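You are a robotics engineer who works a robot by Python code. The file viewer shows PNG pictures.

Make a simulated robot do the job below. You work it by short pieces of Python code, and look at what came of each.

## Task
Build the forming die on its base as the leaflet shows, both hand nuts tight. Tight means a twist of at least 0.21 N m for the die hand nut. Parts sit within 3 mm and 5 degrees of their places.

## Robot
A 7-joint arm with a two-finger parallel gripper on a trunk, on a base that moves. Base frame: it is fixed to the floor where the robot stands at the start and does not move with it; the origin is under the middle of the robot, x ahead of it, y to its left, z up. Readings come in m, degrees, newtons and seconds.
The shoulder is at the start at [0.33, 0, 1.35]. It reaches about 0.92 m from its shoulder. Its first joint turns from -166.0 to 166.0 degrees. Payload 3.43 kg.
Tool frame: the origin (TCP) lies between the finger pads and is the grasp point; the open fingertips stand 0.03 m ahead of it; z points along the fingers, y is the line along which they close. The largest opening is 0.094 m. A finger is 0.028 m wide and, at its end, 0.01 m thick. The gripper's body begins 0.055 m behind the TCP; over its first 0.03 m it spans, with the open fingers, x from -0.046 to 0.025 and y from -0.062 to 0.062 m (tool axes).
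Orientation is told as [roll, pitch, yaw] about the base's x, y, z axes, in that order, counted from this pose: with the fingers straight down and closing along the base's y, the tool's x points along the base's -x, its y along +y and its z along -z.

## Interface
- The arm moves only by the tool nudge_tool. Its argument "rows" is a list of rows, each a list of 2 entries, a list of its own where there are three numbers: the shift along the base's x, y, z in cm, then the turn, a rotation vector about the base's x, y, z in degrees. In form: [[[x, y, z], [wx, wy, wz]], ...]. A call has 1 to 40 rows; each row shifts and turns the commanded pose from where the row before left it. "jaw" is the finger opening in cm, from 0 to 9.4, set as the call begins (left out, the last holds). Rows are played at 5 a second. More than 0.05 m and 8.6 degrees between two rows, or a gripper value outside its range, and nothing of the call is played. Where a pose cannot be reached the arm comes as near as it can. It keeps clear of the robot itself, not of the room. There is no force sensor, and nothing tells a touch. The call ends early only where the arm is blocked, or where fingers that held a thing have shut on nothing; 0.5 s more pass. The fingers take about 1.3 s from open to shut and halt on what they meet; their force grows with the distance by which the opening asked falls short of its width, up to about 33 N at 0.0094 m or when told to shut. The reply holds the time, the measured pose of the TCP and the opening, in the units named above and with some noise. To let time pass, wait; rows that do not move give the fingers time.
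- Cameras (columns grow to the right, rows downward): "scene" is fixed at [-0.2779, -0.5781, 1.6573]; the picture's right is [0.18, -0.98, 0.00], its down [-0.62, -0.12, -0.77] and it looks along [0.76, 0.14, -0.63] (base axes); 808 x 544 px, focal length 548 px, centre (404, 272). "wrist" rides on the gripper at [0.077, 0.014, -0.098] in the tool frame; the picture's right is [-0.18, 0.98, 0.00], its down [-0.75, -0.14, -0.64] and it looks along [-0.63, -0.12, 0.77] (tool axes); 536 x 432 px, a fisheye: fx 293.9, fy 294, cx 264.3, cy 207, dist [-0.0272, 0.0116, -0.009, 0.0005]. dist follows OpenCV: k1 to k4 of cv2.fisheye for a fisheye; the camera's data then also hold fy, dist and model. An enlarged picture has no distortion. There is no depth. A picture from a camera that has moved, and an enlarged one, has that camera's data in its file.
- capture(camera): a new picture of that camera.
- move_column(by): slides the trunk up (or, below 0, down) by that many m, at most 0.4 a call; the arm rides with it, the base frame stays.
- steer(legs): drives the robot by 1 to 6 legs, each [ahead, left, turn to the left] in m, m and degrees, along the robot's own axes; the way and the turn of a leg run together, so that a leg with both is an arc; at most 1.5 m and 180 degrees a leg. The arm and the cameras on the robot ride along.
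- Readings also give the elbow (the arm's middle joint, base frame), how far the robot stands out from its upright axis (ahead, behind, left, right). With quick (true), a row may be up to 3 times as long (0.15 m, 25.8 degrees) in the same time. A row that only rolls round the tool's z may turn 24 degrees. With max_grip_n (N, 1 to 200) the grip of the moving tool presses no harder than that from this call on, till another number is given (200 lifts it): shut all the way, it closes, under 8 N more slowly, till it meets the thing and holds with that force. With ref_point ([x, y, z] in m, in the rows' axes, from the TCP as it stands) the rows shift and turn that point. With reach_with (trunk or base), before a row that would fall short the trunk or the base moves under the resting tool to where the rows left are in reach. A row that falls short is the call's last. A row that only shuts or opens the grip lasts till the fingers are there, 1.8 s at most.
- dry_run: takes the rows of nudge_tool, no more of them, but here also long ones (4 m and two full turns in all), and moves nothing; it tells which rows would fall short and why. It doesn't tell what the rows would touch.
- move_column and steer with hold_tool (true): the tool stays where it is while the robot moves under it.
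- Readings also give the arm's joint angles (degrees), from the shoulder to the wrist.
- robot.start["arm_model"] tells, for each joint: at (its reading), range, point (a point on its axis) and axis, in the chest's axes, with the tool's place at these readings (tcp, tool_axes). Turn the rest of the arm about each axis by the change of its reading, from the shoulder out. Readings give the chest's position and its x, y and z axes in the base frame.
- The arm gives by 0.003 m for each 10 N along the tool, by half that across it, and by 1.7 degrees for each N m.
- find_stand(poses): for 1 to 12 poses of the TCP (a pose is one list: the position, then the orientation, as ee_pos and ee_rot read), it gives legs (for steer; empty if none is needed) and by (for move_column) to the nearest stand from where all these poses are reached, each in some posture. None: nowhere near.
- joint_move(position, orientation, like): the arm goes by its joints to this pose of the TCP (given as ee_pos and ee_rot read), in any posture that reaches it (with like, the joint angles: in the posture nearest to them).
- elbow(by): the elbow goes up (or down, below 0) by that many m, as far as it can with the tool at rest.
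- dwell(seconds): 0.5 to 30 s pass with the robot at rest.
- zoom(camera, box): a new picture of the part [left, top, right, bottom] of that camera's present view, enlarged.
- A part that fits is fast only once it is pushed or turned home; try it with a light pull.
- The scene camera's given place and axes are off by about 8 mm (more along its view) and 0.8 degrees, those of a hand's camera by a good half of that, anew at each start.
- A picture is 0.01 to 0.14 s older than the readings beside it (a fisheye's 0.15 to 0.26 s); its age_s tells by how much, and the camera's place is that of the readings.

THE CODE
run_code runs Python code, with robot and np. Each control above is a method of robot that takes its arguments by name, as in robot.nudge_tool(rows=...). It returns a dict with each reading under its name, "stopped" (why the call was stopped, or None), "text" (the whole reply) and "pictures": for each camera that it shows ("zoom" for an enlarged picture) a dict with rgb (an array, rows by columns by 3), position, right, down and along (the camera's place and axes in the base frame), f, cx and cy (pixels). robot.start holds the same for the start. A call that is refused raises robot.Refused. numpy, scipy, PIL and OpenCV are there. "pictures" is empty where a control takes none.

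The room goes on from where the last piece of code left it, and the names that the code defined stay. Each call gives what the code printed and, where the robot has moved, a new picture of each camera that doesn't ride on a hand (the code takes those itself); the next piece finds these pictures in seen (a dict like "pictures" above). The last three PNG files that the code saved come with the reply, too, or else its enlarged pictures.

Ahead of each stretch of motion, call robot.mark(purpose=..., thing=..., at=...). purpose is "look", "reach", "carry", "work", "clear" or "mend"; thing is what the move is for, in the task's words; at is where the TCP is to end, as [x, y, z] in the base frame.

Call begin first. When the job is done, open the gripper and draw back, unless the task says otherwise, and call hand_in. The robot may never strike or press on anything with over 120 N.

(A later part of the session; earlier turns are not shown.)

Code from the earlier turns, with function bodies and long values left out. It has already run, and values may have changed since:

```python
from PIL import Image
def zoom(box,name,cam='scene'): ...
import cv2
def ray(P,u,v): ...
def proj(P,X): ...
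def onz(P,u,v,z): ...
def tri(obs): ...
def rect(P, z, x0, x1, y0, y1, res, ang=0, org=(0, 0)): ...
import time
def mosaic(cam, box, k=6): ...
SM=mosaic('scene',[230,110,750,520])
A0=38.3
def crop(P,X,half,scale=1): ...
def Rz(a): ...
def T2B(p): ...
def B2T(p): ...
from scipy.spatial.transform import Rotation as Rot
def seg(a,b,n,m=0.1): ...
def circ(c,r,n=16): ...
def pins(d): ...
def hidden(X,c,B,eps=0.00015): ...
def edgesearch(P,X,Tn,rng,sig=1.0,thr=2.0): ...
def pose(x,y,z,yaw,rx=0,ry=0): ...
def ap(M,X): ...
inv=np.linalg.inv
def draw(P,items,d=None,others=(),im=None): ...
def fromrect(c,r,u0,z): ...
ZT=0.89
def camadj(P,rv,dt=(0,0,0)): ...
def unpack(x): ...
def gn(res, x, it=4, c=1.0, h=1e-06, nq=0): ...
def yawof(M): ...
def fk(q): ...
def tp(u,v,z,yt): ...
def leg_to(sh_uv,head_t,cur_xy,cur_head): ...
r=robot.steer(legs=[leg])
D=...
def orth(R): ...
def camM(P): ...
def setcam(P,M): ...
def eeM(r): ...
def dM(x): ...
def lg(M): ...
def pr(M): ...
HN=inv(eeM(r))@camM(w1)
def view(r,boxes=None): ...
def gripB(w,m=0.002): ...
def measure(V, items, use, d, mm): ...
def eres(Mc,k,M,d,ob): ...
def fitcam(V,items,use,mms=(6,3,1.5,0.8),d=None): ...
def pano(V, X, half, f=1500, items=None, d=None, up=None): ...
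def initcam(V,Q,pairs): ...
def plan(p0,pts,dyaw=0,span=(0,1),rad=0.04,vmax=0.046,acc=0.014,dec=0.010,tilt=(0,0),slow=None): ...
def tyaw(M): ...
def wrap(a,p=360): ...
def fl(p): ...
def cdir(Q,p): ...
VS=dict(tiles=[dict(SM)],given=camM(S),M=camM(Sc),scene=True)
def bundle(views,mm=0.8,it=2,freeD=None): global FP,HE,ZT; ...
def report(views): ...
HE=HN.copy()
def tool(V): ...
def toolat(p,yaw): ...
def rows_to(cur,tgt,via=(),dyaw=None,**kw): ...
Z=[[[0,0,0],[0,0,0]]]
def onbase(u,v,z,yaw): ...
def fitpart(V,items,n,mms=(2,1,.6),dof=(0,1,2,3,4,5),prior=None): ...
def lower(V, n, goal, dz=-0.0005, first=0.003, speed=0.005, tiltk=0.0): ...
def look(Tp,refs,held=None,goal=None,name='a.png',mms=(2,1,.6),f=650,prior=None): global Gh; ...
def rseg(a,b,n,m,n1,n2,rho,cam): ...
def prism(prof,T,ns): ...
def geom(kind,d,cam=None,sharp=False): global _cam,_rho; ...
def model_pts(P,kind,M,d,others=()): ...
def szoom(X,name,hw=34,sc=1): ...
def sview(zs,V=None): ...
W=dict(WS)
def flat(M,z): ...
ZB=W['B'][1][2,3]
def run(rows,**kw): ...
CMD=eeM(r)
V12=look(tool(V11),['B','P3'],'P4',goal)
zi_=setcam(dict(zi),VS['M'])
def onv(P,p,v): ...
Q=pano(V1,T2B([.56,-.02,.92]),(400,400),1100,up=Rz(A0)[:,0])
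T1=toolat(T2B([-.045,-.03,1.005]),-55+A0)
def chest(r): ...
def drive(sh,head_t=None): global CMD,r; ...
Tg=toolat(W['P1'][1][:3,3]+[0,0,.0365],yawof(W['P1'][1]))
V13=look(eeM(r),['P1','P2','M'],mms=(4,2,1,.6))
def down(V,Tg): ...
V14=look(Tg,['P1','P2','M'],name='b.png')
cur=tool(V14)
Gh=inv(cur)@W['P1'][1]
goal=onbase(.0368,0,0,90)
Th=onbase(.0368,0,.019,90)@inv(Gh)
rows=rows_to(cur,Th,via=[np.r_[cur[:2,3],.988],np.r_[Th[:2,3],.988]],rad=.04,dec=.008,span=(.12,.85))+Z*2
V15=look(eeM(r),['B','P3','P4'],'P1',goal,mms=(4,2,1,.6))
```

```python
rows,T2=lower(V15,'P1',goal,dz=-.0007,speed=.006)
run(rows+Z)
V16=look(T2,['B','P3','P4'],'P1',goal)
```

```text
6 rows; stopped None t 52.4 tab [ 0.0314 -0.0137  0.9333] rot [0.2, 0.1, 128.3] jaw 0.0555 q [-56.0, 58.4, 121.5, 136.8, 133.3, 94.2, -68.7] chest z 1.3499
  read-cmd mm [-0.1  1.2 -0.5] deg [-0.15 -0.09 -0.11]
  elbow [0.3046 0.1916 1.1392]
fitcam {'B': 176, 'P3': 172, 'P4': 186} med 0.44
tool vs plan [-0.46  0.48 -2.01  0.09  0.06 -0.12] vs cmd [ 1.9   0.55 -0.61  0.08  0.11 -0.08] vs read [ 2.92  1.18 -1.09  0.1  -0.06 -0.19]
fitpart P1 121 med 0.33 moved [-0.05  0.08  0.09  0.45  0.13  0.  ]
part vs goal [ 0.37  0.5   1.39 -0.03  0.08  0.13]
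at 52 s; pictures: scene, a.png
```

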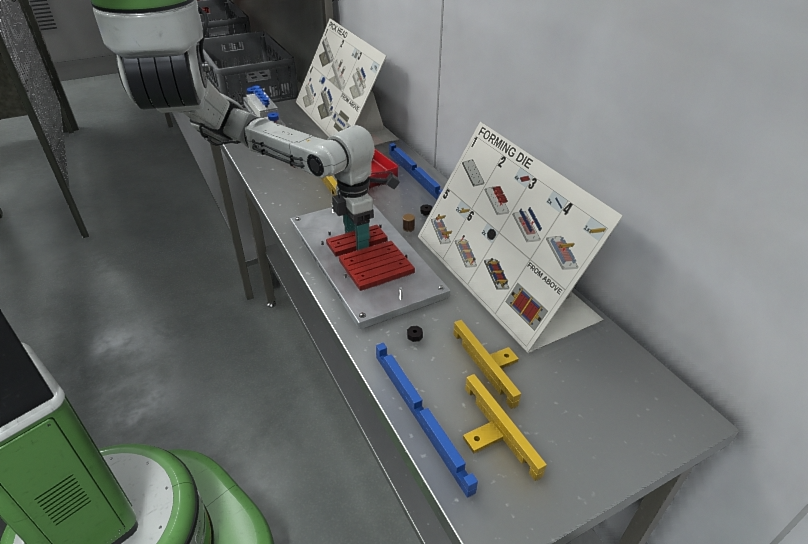

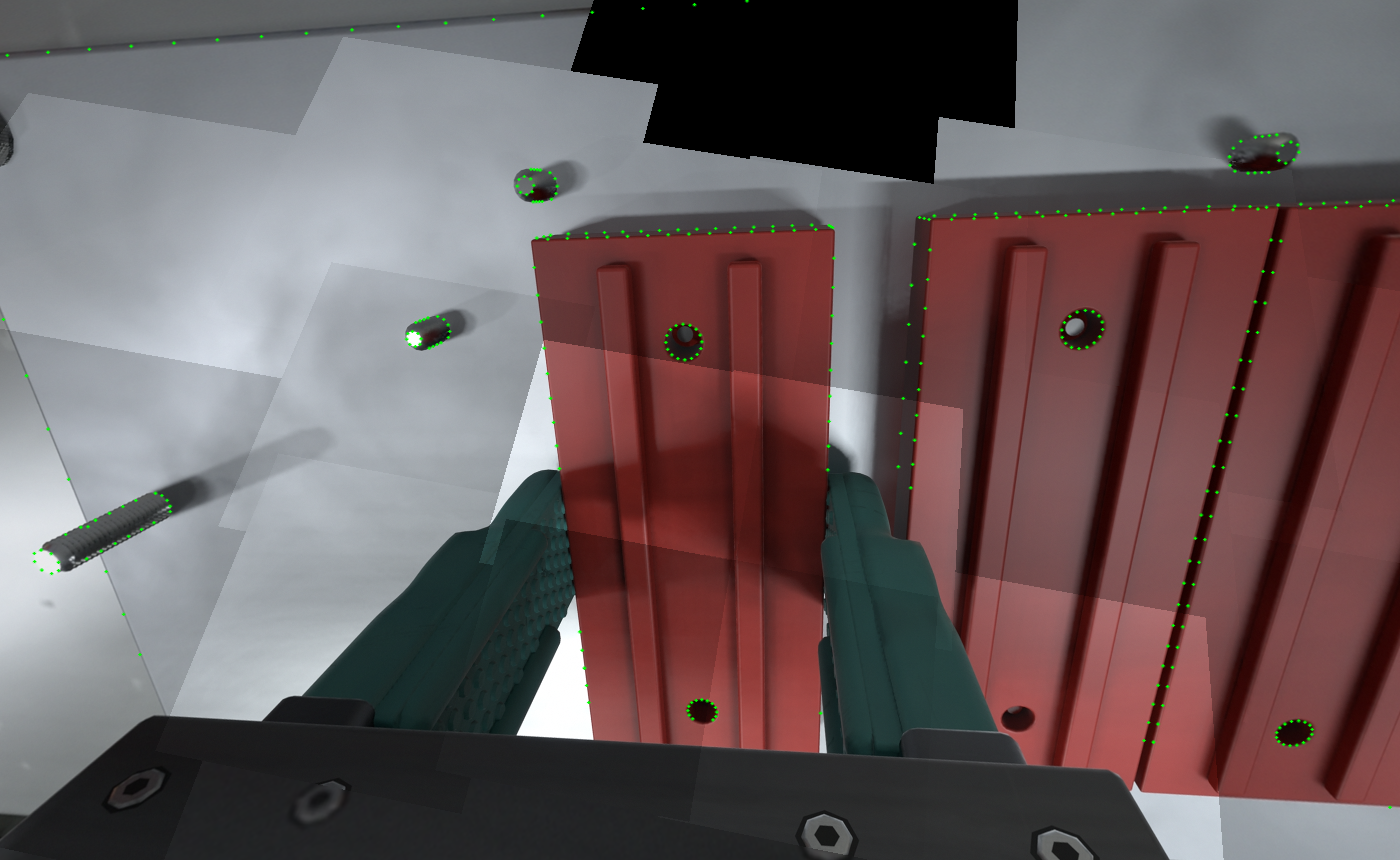

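```python
robot.mark(purpose='clear',thing='third red plate',at=fl(tool(V16)[:3,3]))
run(Z,jaw=6.5)
V17=look(tool(V16),['B','P3','P4'],'P1',goal,name='b.png')
assert abs((inv(goal)@W['P1'][1])[2,3])<.0008
W['P1']=('plate',flat(W['P1'][1],ZB)); cur=tool(V17)
Tg=toolat(W['P2'][1][:3,3]+[0,0,.0420],yawof(W['P2'][1])); Th=Tg.copy(); Th[2,3]+=.024
rows=rows_to(cur,Th,via=[np.r_[cur[:2,3],.99],np.r_[Th[:2,3],.99]],rad=.04)+Z*2
robot.mark(purpose='reach',thing='fourth red plate',at=fl(Tg[:3,3]))
run(rows)
V18=look(eeM(r),['P2','M'],mms=(4,2,1,.6))
```

```text
1 rows; stopped None t 53.4 tab [ 0.0299 -0.0131  0.9325] rot [0.2, 0.1, 128.3] jaw 0.0647 q [-55.9, 58.4, 121.6, 136.8, 133.4, 94.2, -68.8] chest z 1.3499
  read-cmd mm [-1.6  0.8 -1.3] deg [-0.15 -0.09 -0.11]
  elbow [0.3046 0.1916 1.1392]
fitcam {'B': 139, 'P3': 170, 'P4': 175} med 0.72
tool vs plan [-0.59  0.45  0.25  0.34  0.14 -0.19] vs cmd [ 1.31  1.   -0.35  0.42  0.25 -0.28] vs read [ 2.95  0.21 -1.64  0.44  0.08 -0.38]
fitpart P1 149 med 0.42 moved [-0.36 -0.95  0.76  1.32  0.21 -0.01]
part vs goal [ 0.52 -0.2   1.91  0.95  0.44  0.31]
Traceback (most recent call last):
  File "code44", line 5, in <module>
    assert abs((inv(goal)@W['P1'][1])[2,3])<.0008
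           ^^^^^^^^^^^^^^^^^^^^^^^^^^^^^^^^^^^^^^
AssertionError
at 53 s; pictures: scene, b.png
```

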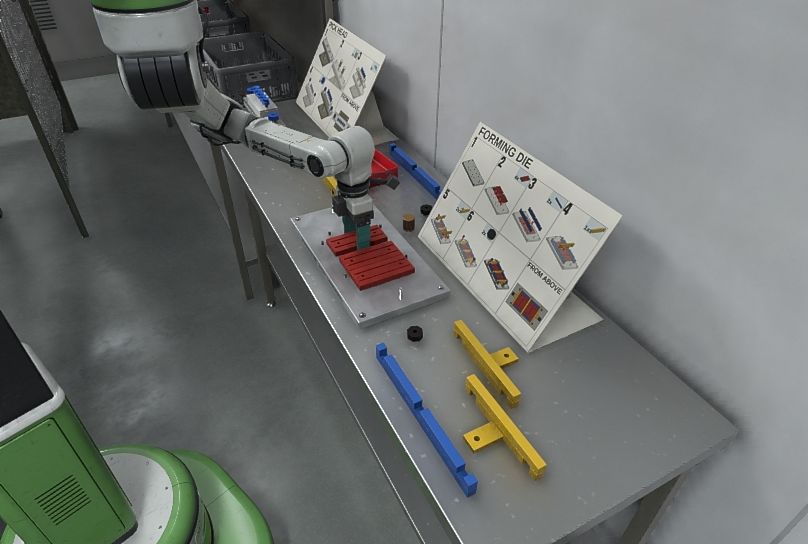

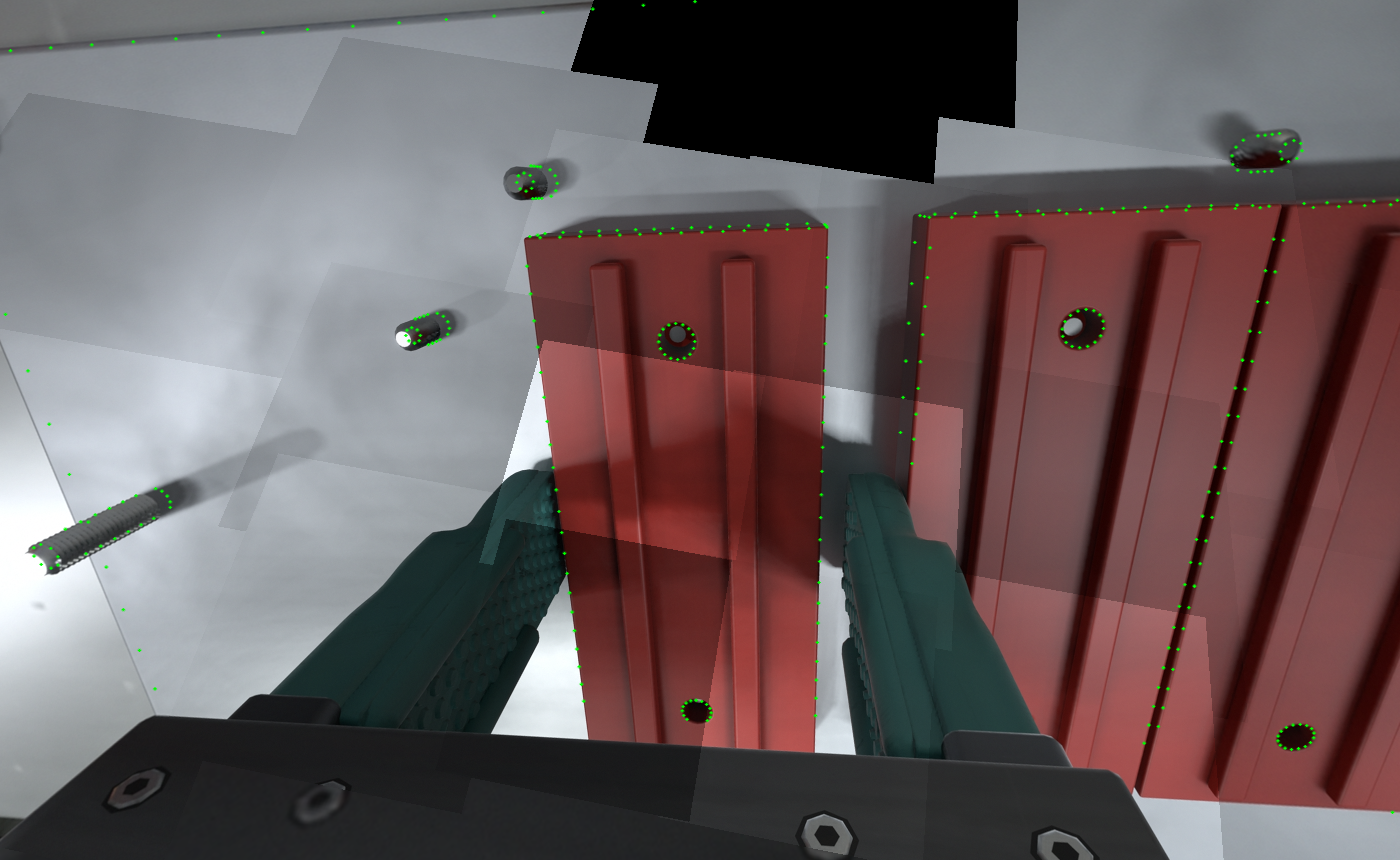

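```python
def score(V,items,use):
    ob=measure(V,items,use,D,.5); s=0
    for n,o in ob.items():
        e=eres(V['M'],*items[n],D,[o[0],o[1],o[2],np.full(len(o[0]),1000.)]); s+=np.exp(-.5*(e/.9)**2).sum()*(1.5 if n=='B' else 1)
    return s
def fitcam(V,items,use,mms=(2,1,.6),step=.0018):
    M0=V['M'].copy(); Rp=orth((V['ee']@HE)[:3,:3]+(V['given']@inv(HN)@HE)[:3,:3]); M0[:3,:3]=Rp; res_=[]
    for off in[(0,0,0)]+[(a,b,c) for a in(-1,1) for b in(-1,1) for c in(-1,1)]:
        V['M']=M0.copy(); V['M'][:3,3]+=Rz(A0)@np.array(off)*step
        for mm in mms:
            ob=measure(V,items,use,D,mm)
            f=lambda x:np.concatenate([eres(V['M']@dM(x),*items[n],D,ob[n]) for n in ob]+[Rot.from_matrix(Rp.T@(V['M']@dM(x))[:3,:3]).as_rotvec()/(.001 if mm<1 else .0002)])
            x,r_,C=gn(f,np.zeros(6),1,max(.8,mm*.7),nq=3); V['M']=V['M']@dM(x)
        res_.append((score(V,items,use),np.median(abs(r_)),V['M']))
    res_.sort(key=lambda a:-a[0]); V['M']=res_[0][2]
    print('fitcam scores',[int(a[0]) for a in res_],'med',round(res_[0][1],2))
t0=time.time()
W['P1']=('plate',goal); V17['M']=V16['M']@np.eye(4); V17['M'][2,3]-=.0014
fitcam(V17,W,['B','P3','P4']); print(time.time()-t0,pr(inv(V17['ee'])@tool(V17)))
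fitpart(V17,W,'P1'); print(pr(inv(goal)@W['P1'][1]))
Q=pano(V17,ap(tool(V17),[.02,0,.04]),(700,430),650,W,up=tool(V17)[:3,1]); Image.fromarray(Q['ov']).save('a.png')
z_=szoom(goal[:3,3]+[0,0,.01],'b.png',45); Image.fromarray(draw(z_,[('plate',goal),W['P3']],others=[(gripB(.065),tool(V17))])).save('b.png')
```

```text
fitcam scores [309, 250, 227, 211, 209, 189, 102, 94, 55] med 0.55
2.364532709121704 [ 3.01  0.72  0.06  0.06 -0.09 -0.06]
fitpart P1 150 med 0.32 moved [ 0.49  0.44  0.07  0.66 -0.11  0.05]
[ 0.49  0.44  0.07  0.66 -0.11  0.05]
at 53 s; pictures: a.png, b.png
```

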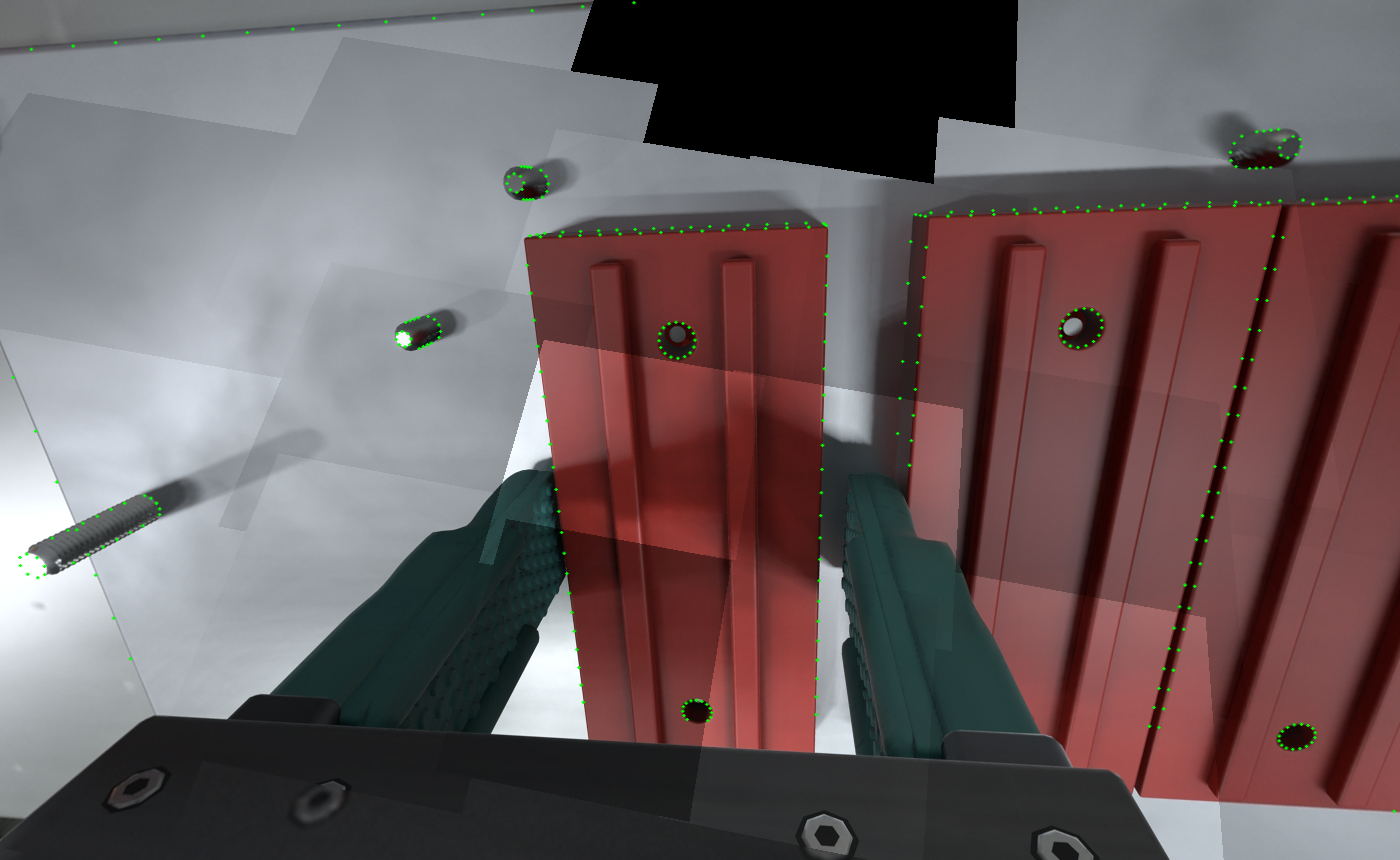

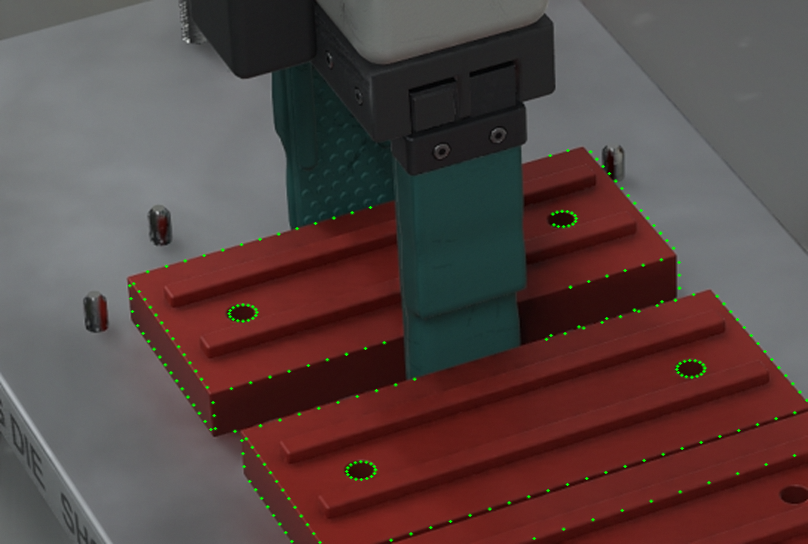

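```python
W['P1']=('plate',flat(W['P1'][1]@dM([0,0,.0137,0,0,0]),ZB)); cur=tool(V17)
Tg=toolat(W['P2'][1][:3,3]+[0,0,.0420],yawof(W['P2'][1])); Th=Tg.copy(); Th[2,3]+=.024
rows=rows_to(cur,Th,via=[np.r_[cur[:2,3],.99],np.r_[Th[:2,3],.99]],rad=.04)+Z*2
robot.mark(purpose='reach',thing='fourth red plate',at=fl(Tg[:3,3]))
run(rows)
V18=look(Th,['P2','M'],mms=(3,2,1,.6))
```

```text
18 rows; stopped None t 57.1 tab [ 0.5108 -0.0686  0.9432] rot [0.3, 0.0, 139.2] jaw 0.0647 q [-65.2, 72.8, 99.3, 73.0, 103.8, 76.4, -2.2] chest z 1.3493
  read-cmd mm [-1.2  0.7 -0.8] deg [-0.26  0.1   0.28]
  elbow [0.3667 0.2285 1.2347]
fitcam scores [236, 236, 236, 234, 233, 231, 231, 231, 145] med 0.42
tool vs plan [ 0.79 -0.96  1.13 -0.22 -0.07 -0.19] vs cmd [ 1.87  0.78  2.48 -0.18  0.02 -0.15] vs read [ 3.23  0.57  1.68  0.08 -0.07  0.13]
at 57 s; pictures: scene, a.png
```

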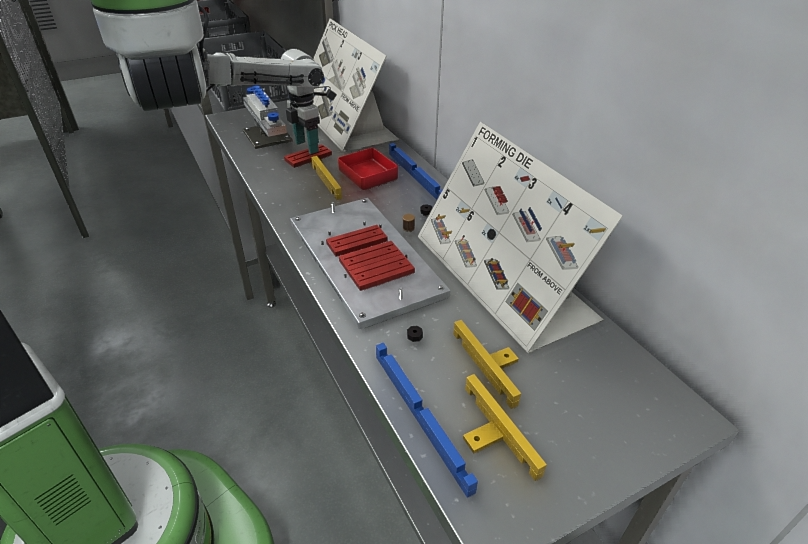

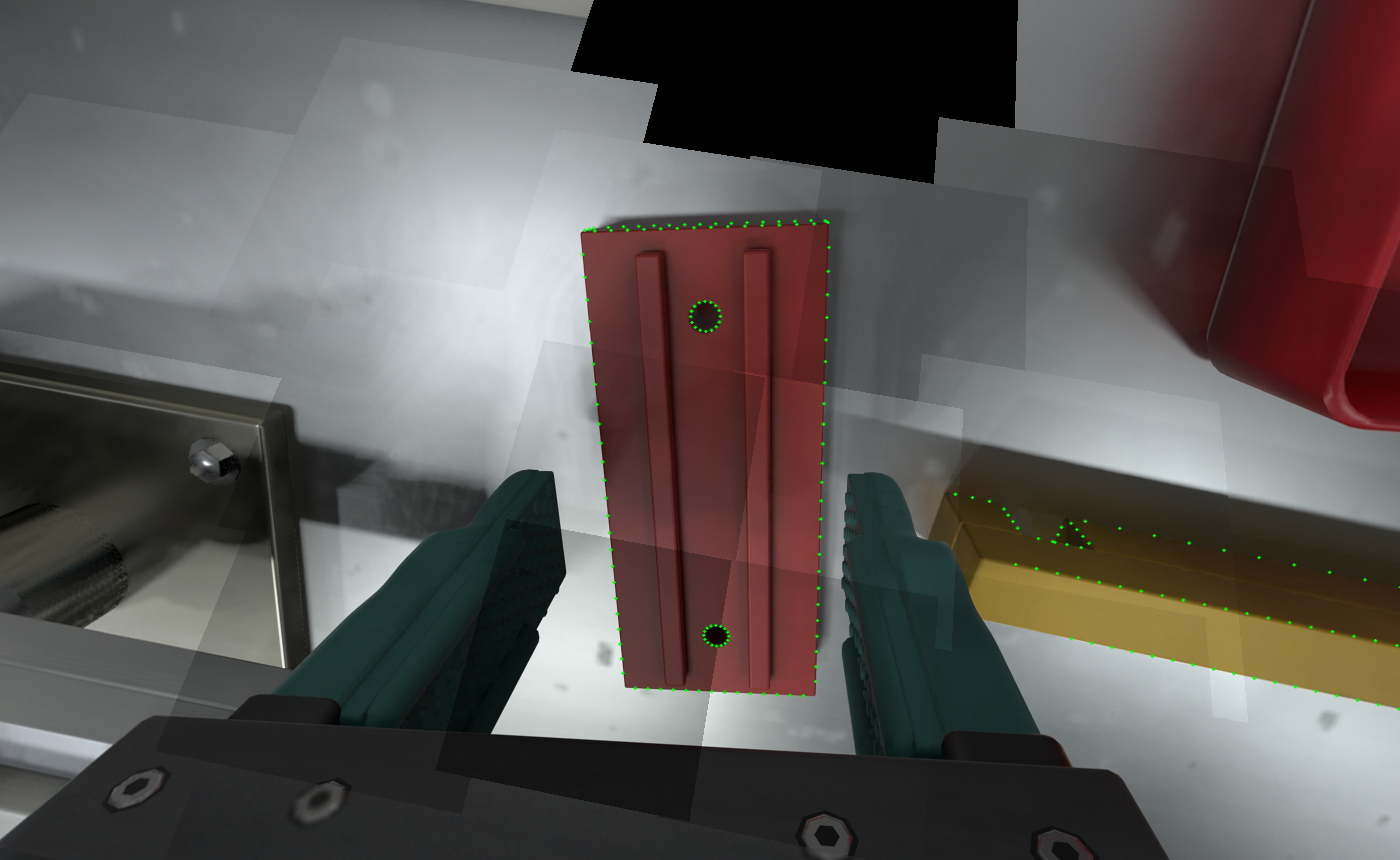

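```python
run(down(V18,Tg@dM([0,.0003,0,0,0,0]))); run(Z,jaw=0)
V19=look(Tg,['P2','M']); cur=tool(V19); Gh=inv(cur)@W['P2'][1]; print(pr(Gh))
```

```text
4 rows; stopped None t 58.8 tab [ 0.5091 -0.0693  0.9208] rot [0.0, 0.1, 138.8] jaw 0.0647 q [-64.4, 71.2, 100.4, 70.8, 104.9, 74.3, -1.2] chest z 1.3493
  read-cmd mm [-0.6 -0.3 -0.3] deg [-0.21  0.03  0.07]
  elbow [0.3612 0.2263 1.2207]
1 rows; stopped None t 60.1 tab [ 0.511  -0.0689  0.9208] rot [0.1, 0.0, 138.8] jaw 0.0558 q [-64.3, 71.2, 100.4, 70.8, 104.8, 74.4, -1.1] chest z 1.3494
  read-cmd mm [ 0.6  1.1 -0.3] deg [-0.22  0.17  0.07]
  elbow [0.3603 0.2263 1.2255]
fitcam scores [160, 134, 134, 108, 96, 89, 87, 57, 38] med 0.51
tool vs plan [ 0.73  0.27 -1.79 -0.04  0.    0.12] vs cmd [ 2.6   0.75  0.69 -0.21  0.02 -0.03] vs read [2.88 1.91 0.36 0.06 0.   0.04]
[ -0.73  -0.3   43.79   0.19 180.     0.06]
at 60 s; pictures: scene, a.png
```

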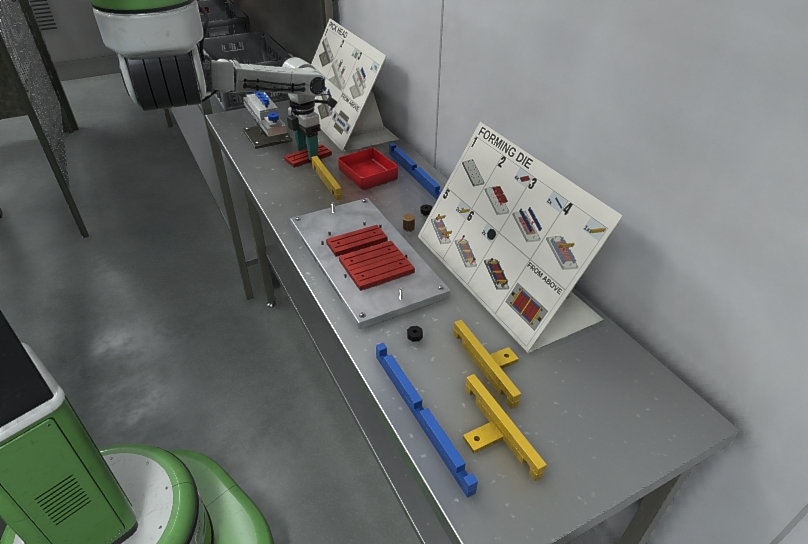

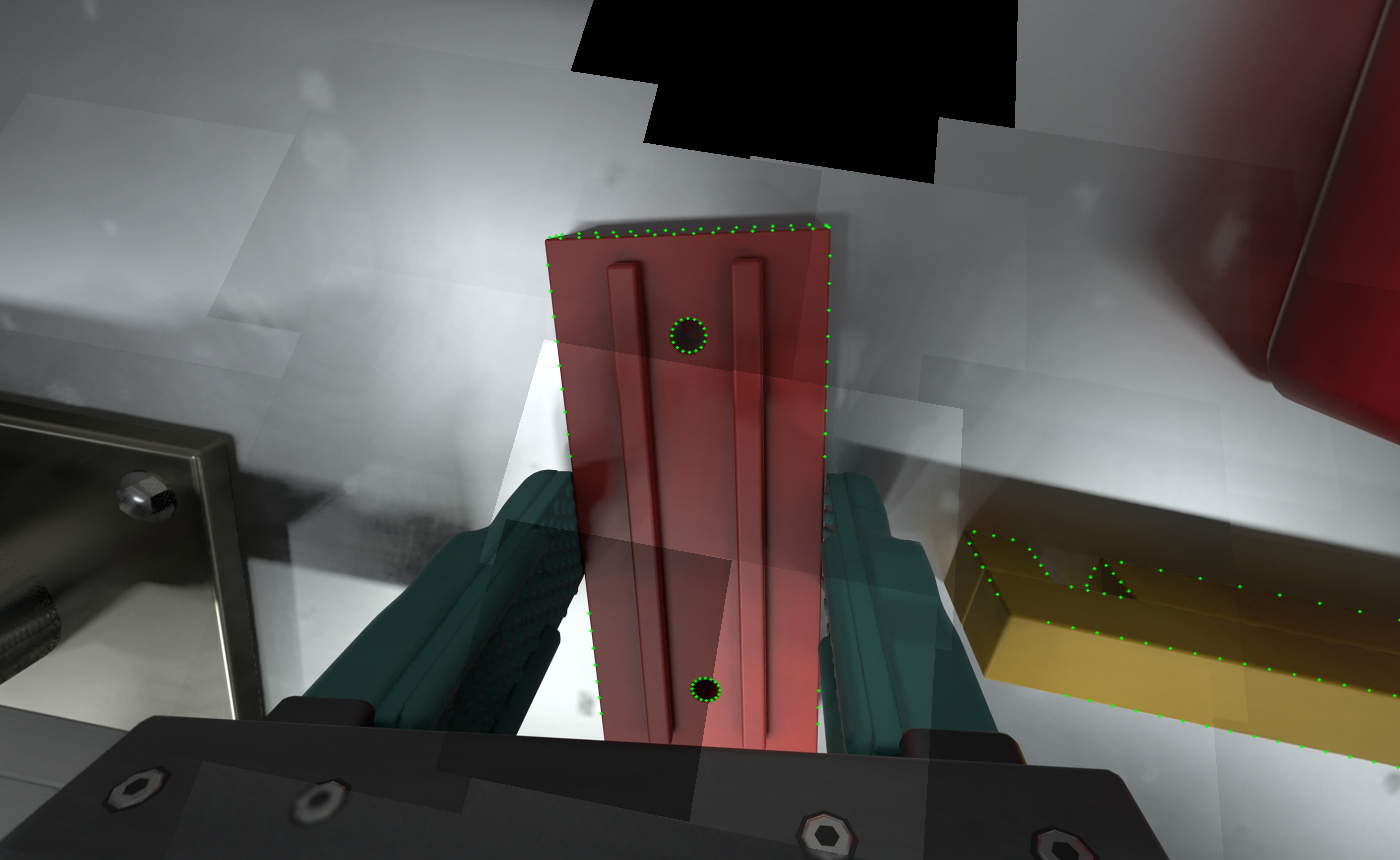

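```python
robot.mark(purpose='mend',thing='fourth red plate',at=fl(cur[:3,3]-[0,0,.003]))
run(Z*2+[[[0,0,-.3],[0,0,0]]],jaw=6.0); run(Z,jaw=0)
V20=look(cur@dM([0,0,.003,0,0,0]),['P2','M']); cur=tool(V20); Gh=inv(cur)@W['P2'][1]; print(pr(Gh))
```

```text
3 rows; stopped None t 61.3 tab [ 0.5094 -0.0674  0.9184] rot [0.1, 0.0, 138.8] jaw 0.0596 q [-64.2, 71.0, 100.5, 70.5, 104.9, 74.1, -1.0] chest z 1.3493
  read-cmd mm [-1.6  1.3  0.3] deg [-0.22  0.17  0.07]
  elbow [0.3607 0.229  1.2222]
1 rows; stopped None t 62.6 tab [ 0.5101 -0.068   0.9196] rot [0.1, 0.0, 138.8] jaw 0.0557 q [-64.2, 71.0, 100.5, 70.4, 104.8, 74.2, -1.0] chest z 1.3494
  read-cmd mm [-0.6  1.3  1.5] deg [-0.22  0.17  0.07]
  elbow [0.3608 0.2278 1.2241]
fitcam scores [155, 152, 152, 151, 142, 138, 133, 131, 36] med 0.52
tool vs plan [-0.22 -0.02 -0.35 -0.03  0.01 -0.03] vs cmd [ 2.38  0.73  0.34 -0.24  0.03 -0.06] vs read [3.7  1.25 1.81 0.03 0.01 0.01]
[ -0.52  -0.3   41.14   0.14 179.99   0.11]
at 63 s; pictures: scene, a.png
```

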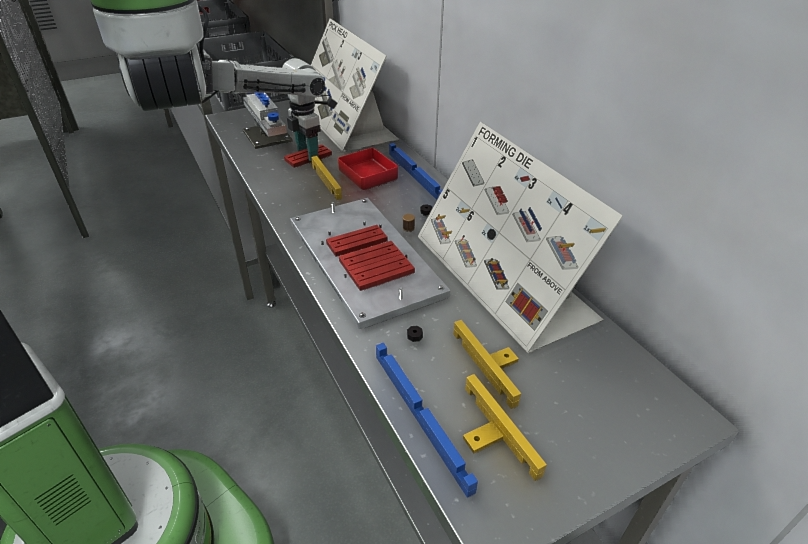

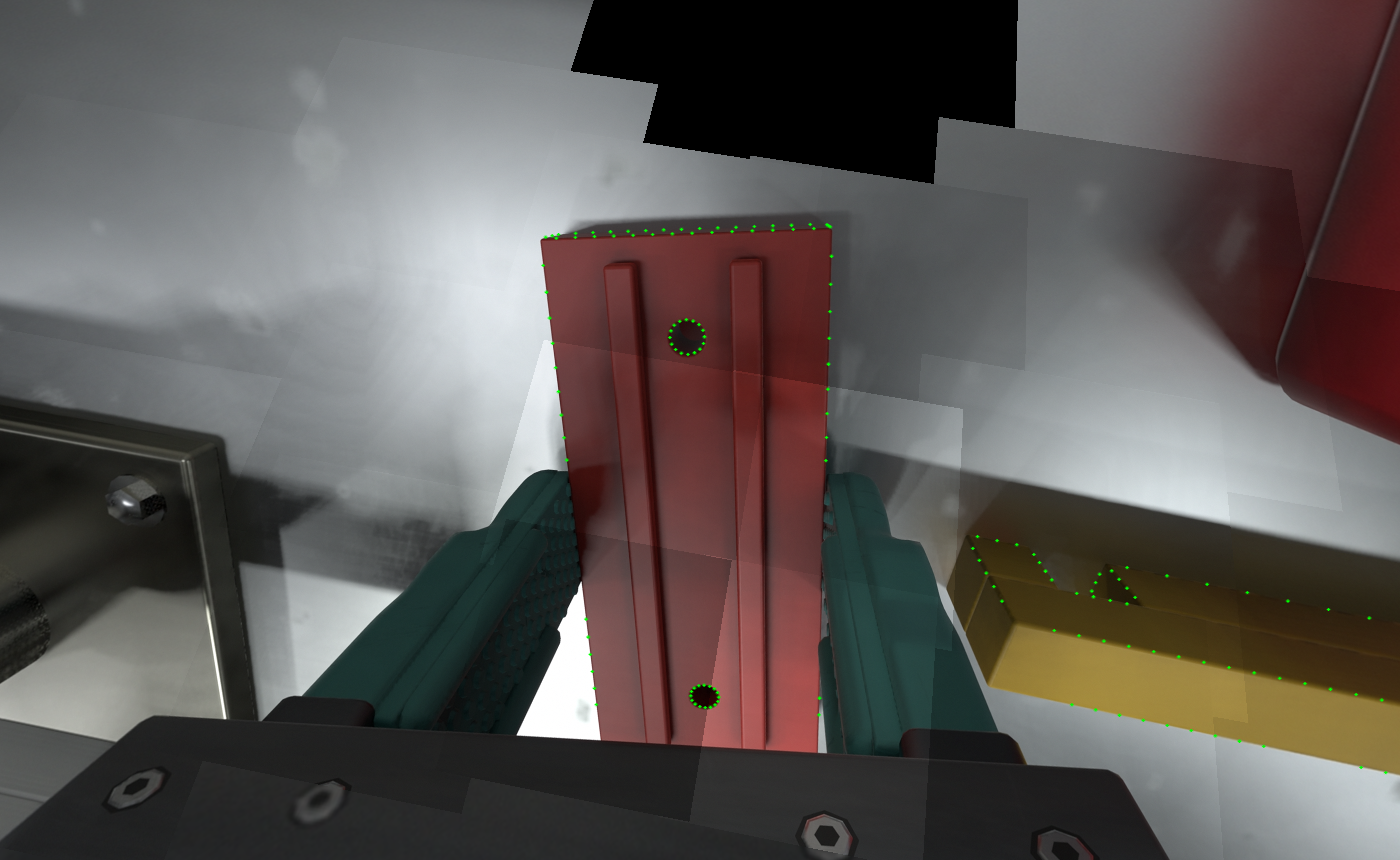

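```python
PRI=np.r_[.003,.001,.003,.001,.02,.01]
goal=onbase(.0941,0,0,90); Th=onbase(.0946,0,.021,90)@inv(Gh)
rows=rows_to(cur,Th,via=[np.r_[cur[:2,3],.997],np.r_[Th[:2,3],.995]],rad=.038,dec=.008,acc=.01)+Z*2
robot.mark(purpose='carry',thing='fourth red plate',at=fl((goal@inv(Gh))[:3,3]+[0,0,.005]))
run(rows)
V21=look(Th,['B','P1','P3'],'P2',goal,mms=(3,2,1,.6),prior=PRI); print(pr(Gh))
```

```text
19 rows; stopped None t 66.5 tab [ 0.0895 -0.0159  0.9596] rot [-0.1, 0.1, 128.6] jaw 0.0557 q [-62.9, 63.5, 117.9, 138.7, 127.8, 93.5, -62.1] chest z 1.3496
  read-cmd mm [ 1.4 -0.6  0.2] deg [-0.14 -0.01  0.34]
  elbow [0.3347 0.2242 1.1669]
fitcam scores [381, 377, 360, 335, 329, 328, 328, 328, 139] med 0.39
tool vs plan [-0.08  0.82  0.1   0.29 -0.01 -0.33] vs cmd [ 2.4   1.1   0.44  0.05  0.02 -0.39] vs read [ 1.06  1.83  0.59  0.13 -0.1  -0.05]
fitpart P2 135 med 0.42 moved [ 0.05 -0.01 -0.03 -0.01 -0.18  0.03]
part vs goal [ 0.14  0.1  20.87 -0.3  -0.19  0.35]
[ -0.57  -0.31  41.17   0.18 179.81   0.11]
at 67 s; pictures: scene, a.png
```

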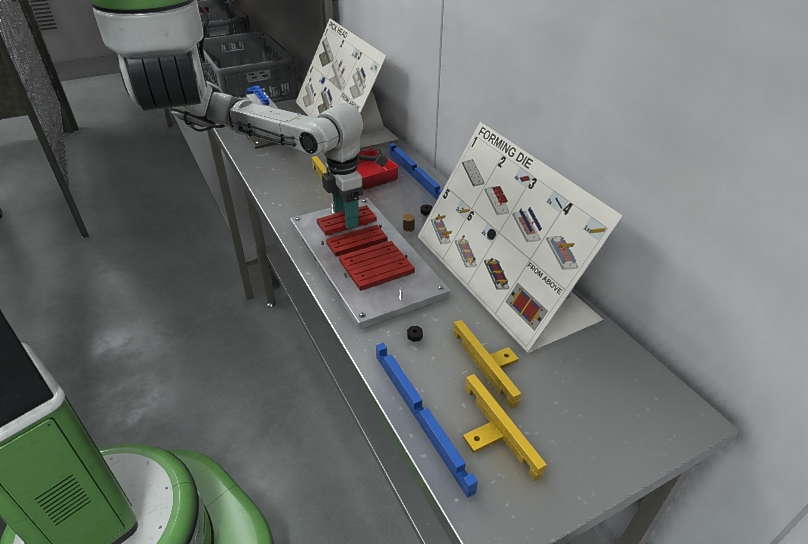

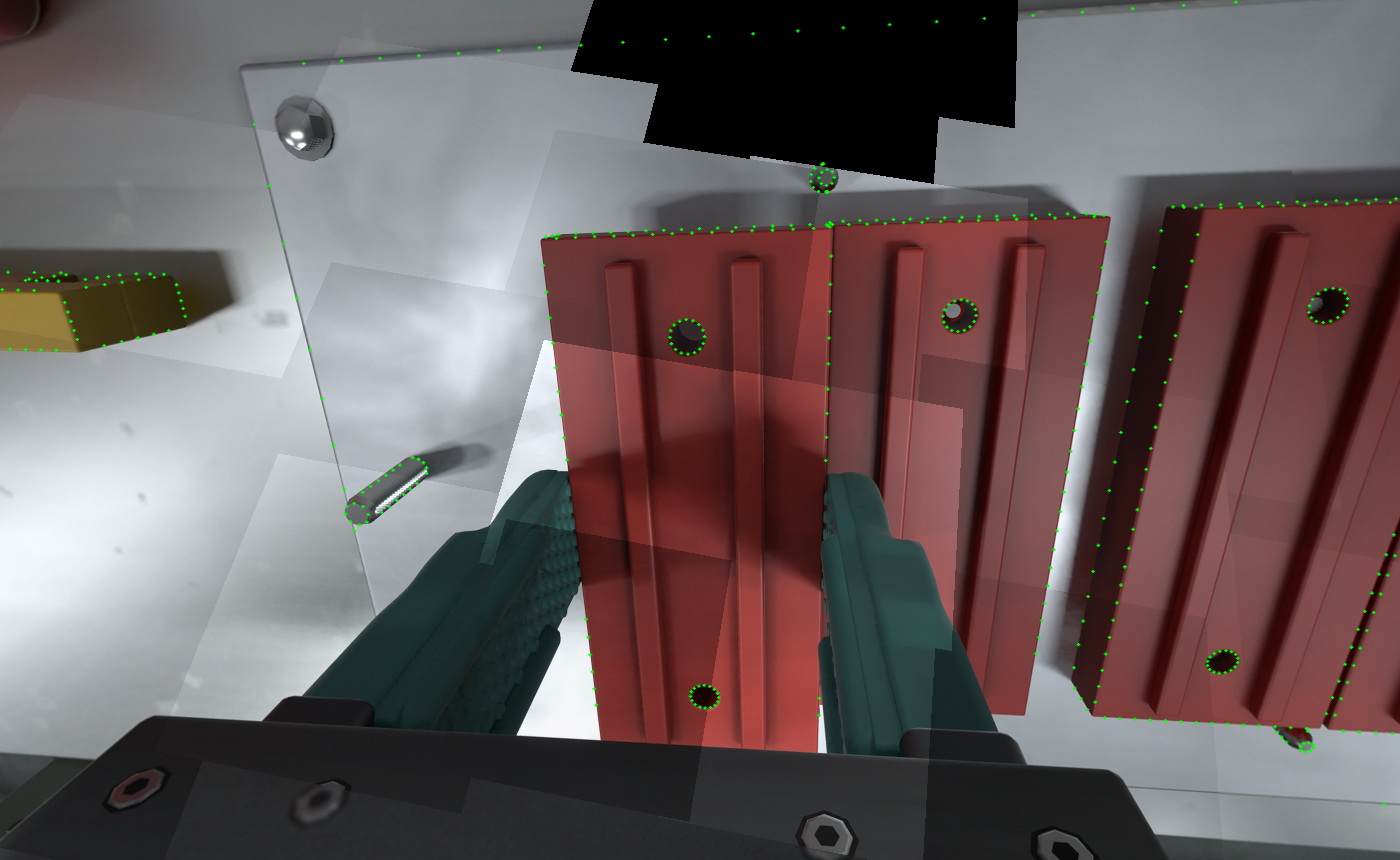

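```python
rows,T2=lower(V21,'P2',goal@dM([0,-.0002,0,0,0,0]),dz=.0056,tiltk=.5)
run(rows+Z)
V22=look(T2,['B','P1','P3'],'P2',goal,prior=PRI,name='b.png')
e=pr(inv(goal)@W['P2'][1]); assert e[2]<8 and np.hypot(e[0],e[1])<1.2
robot.mark(purpose='clear',thing='fourth red plate',at=fl(tool(V22)[:3,3]))
run(Z,jaw=6.0)
Gh=inv(T2)@goal
V23=look(T2,['B','P1','P3'],'P2',goal,prior=PRI)
```

```text
6 rows; stopped None t 67.8 tab [ 0.09   -0.0144  0.9446] rot [-0.2, -0.1, 128.2] jaw 0.0557 q [-63.4, 62.1, 119.8, 136.7, 129.9, 92.4, -60.4] chest z 1.3509
  read-cmd mm [0.5 0.7 0.4] deg [ 0.25 -0.03  0.29]
  elbow [0.3311 0.2303 1.1608]
fitcam scores [342, 302, 299, 212, 197, 188, 167, 111, 108] med 0.36
tool vs plan [ 0.47 -0.35 -2.13  0.08 -0.17  0.09] vs cmd [ 2.87  0.74 -1.69  0.13 -0.15 -0.3 ] vs read [ 3.08  1.6  -1.28 -0.04  0.03 -0.01]
fitpart P2 134 med 0.31 moved [-0.04  0.01  0.06 -0.    0.11 -0.03]
part vs goal [-0.39 -0.6   7.8  -0.23 -0.15 -0.12]
1 rows; stopped None t 68.6 tab [ 0.0903 -0.0157  0.9453] rot [-0.2, -0.1, 128.2] jaw 0.0595 q [-63.4, 62.2, 119.6, 136.8, 129.7, 92.4, -60.4] chest z 1.3509
  read-cmd mm [ 1.5 -0.2  1.1] deg [ 0.25 -0.03  0.29]
  elbow [0.3311 0.2303 1.1608]
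fitcam scores [310, 302, 301, 206, 193, 167, 157, 125, 83] med 0.47
tool vs plan [ 1.   -0.55 -0.31  0.1  -0.25  0.06] vs cmd [ 3.4   0.53  0.13  0.15 -0.23 -0.32] vs read [ 2.3   1.64  1.23 -0.02 -0.05 -0.03]
fitpart P2 139 med 0.23 moved [ 0.47 -0.15  1.84  0.01 -0.52  0.04]
part vs goal [-0.34 -0.78  2.16 -0.1  -0.77 -0.02]
at 69 s; pictures: scene, b.png, a.png
```

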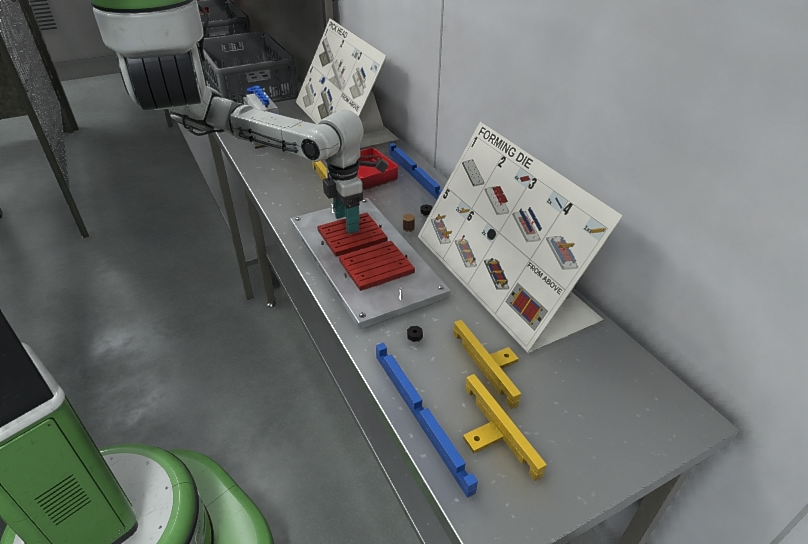

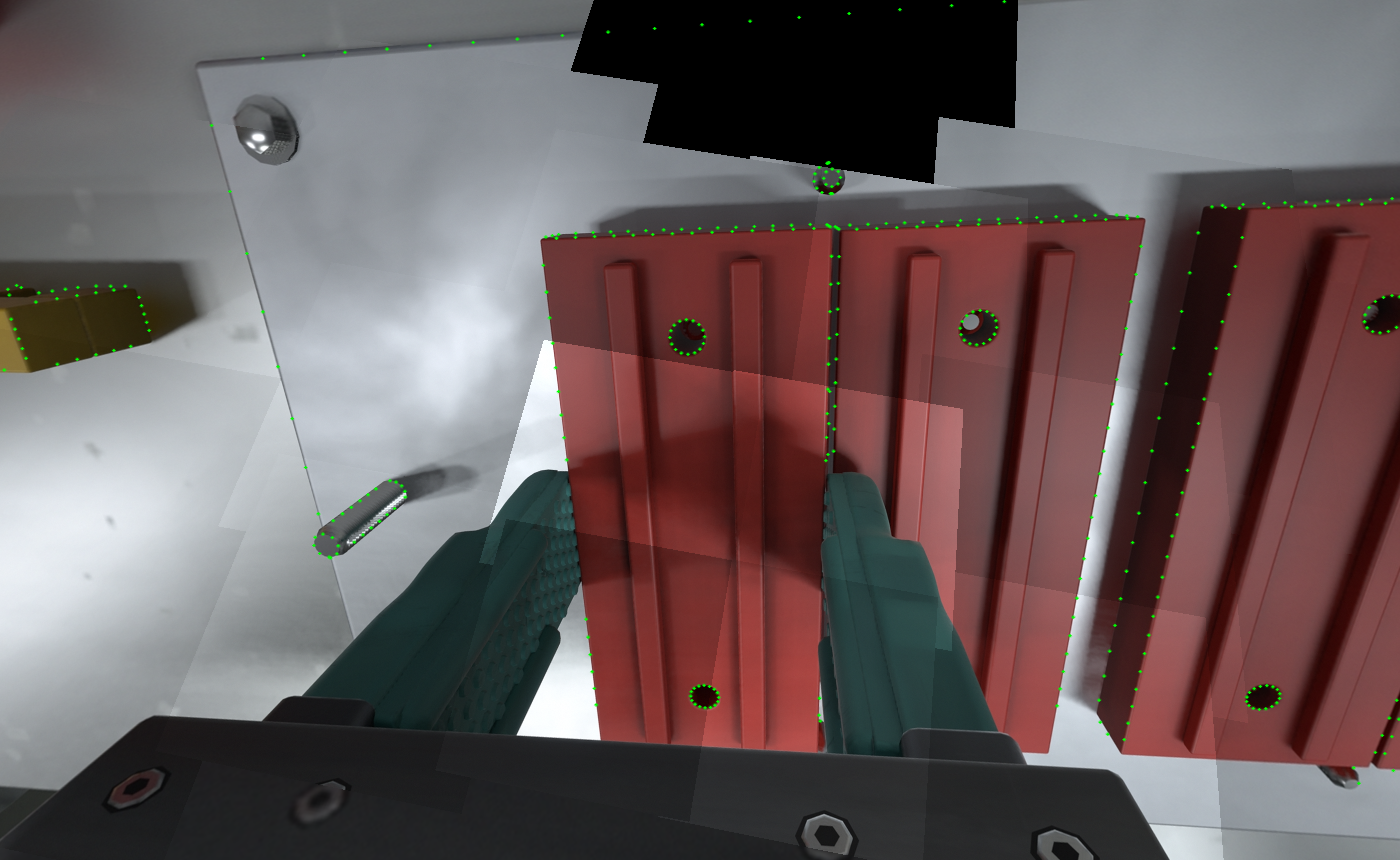

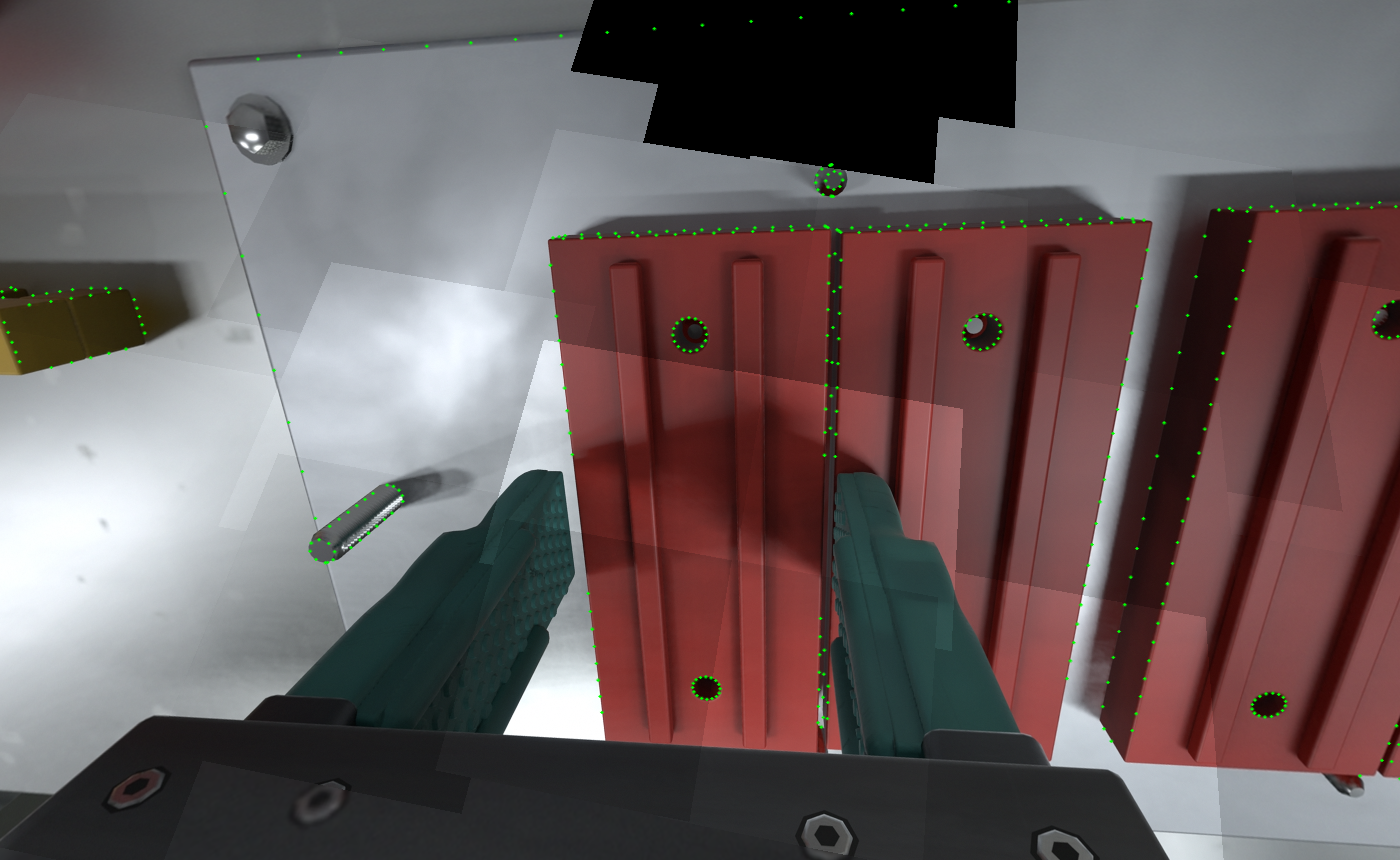

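```python
def scheck(n,goal,V,name='b.png',hw=45,items=None):
    z_=szoom(goal[:3,3]+[0,0,.01],name,hw); it=dict(W); it[n]=(W[n][0],flat(W[n][1],goal[2,3]))
    M=fitpart(sview([z_],V),it,n,dof=[2,4]); print('scene: part vs goal',pr(inv(goal)@M),z_['age_s'])
    Image.fromarray(draw(z_,[(W[n][0],flat(W[n][1],goal[2,3]))],others=[(gripB(V['jaw']),tool(V))]+[W[m] for m in W if m!=n])).resize((1212,816),Image.LANCZOS).save(name)
scheck('P2',goal,V23)
```

```text
fitpart P2 108 med 0.21 moved [-0.    0.    0.09  0.   -0.11  0.  ]
scene: part vs goal [-0.34 -0.78  0.09 -0.   -0.11 -0.02] 0.029
at 69 s; pictures: b.png
```

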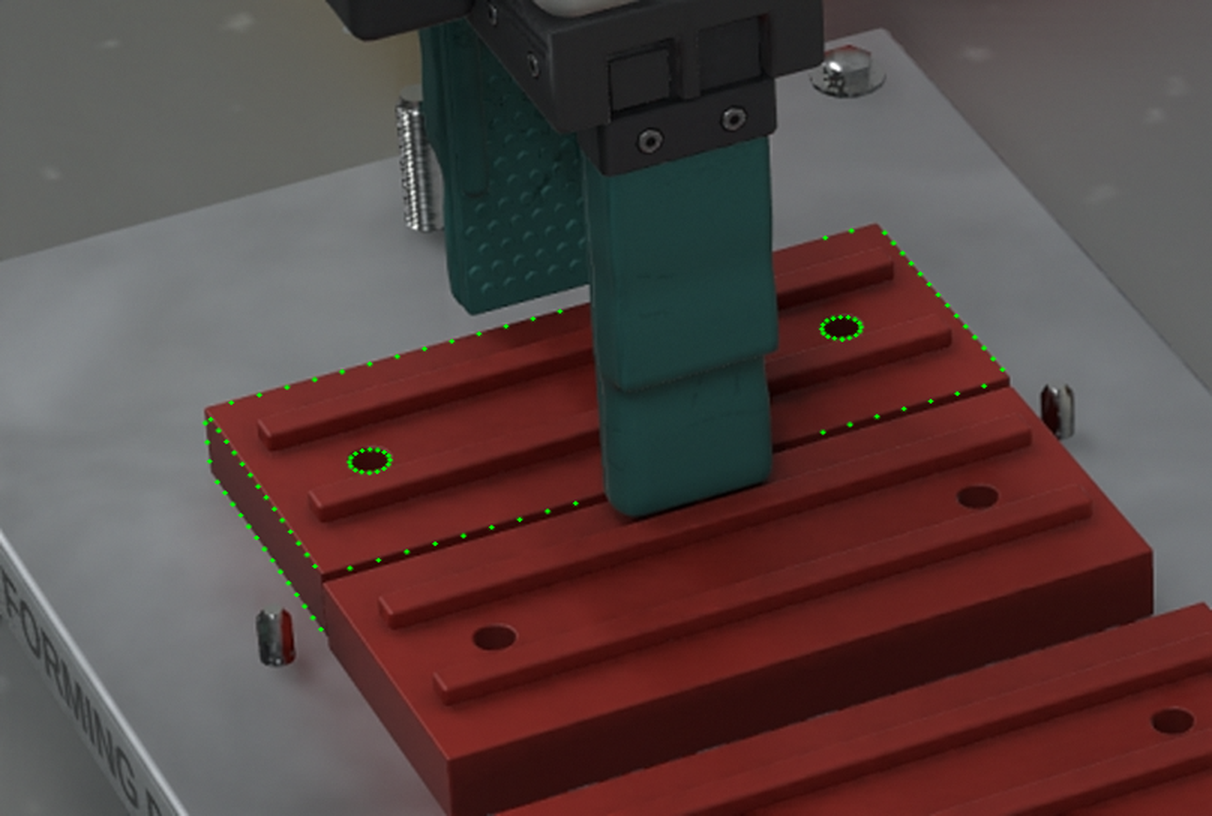

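```python
W['P2']=('plate',flat(W['P2'][1],ZB))
def chestM(r): M=np.eye(4); M[:3,:3]=orth(np.array(r['chest axes']).T); M[:3,3]=r['chest position']; return M
T_,pts=fk(r['joint angles']); wr=ap(chestM(r),pts[5]); print(B2T(wr))
z_=szoom(wr-[0,0,.06],'b.png',90); im=z_['rgb'].copy()
c=proj(z_,wr)[0]; dep=(wr-z_['position'])@z_['along']
for rad in(.04,.06,.08): cv2.circle(im,(int(c[0]),int(c[1])),int(rad*z_['f']/dep),(0,255,0),1)
Image.fromarray(im).save('b.png')
Sc=setcam(dict(SM),VS['M'])
for p in((649,285),(855,227),(1008,335),(797,408)): print('tray rim',B2T(onz(Sc,*p,ZT+.04)))
print('tray foot',B2T(onz(Sc,803,478,ZT)))
```

```text
[ 0.0894 -0.0145  1.1513]
tray rim [ 0.4002 -0.1234  0.9167]
tray rim [ 0.4101 -0.235   0.9167]
tray rim [ 0.2807 -0.2515  0.9167]
tray rim [ 0.2638 -0.1376  0.9167]
tray foot [ 0.2698 -0.1415  0.8767]
at 69 s; pictures: b.png
```

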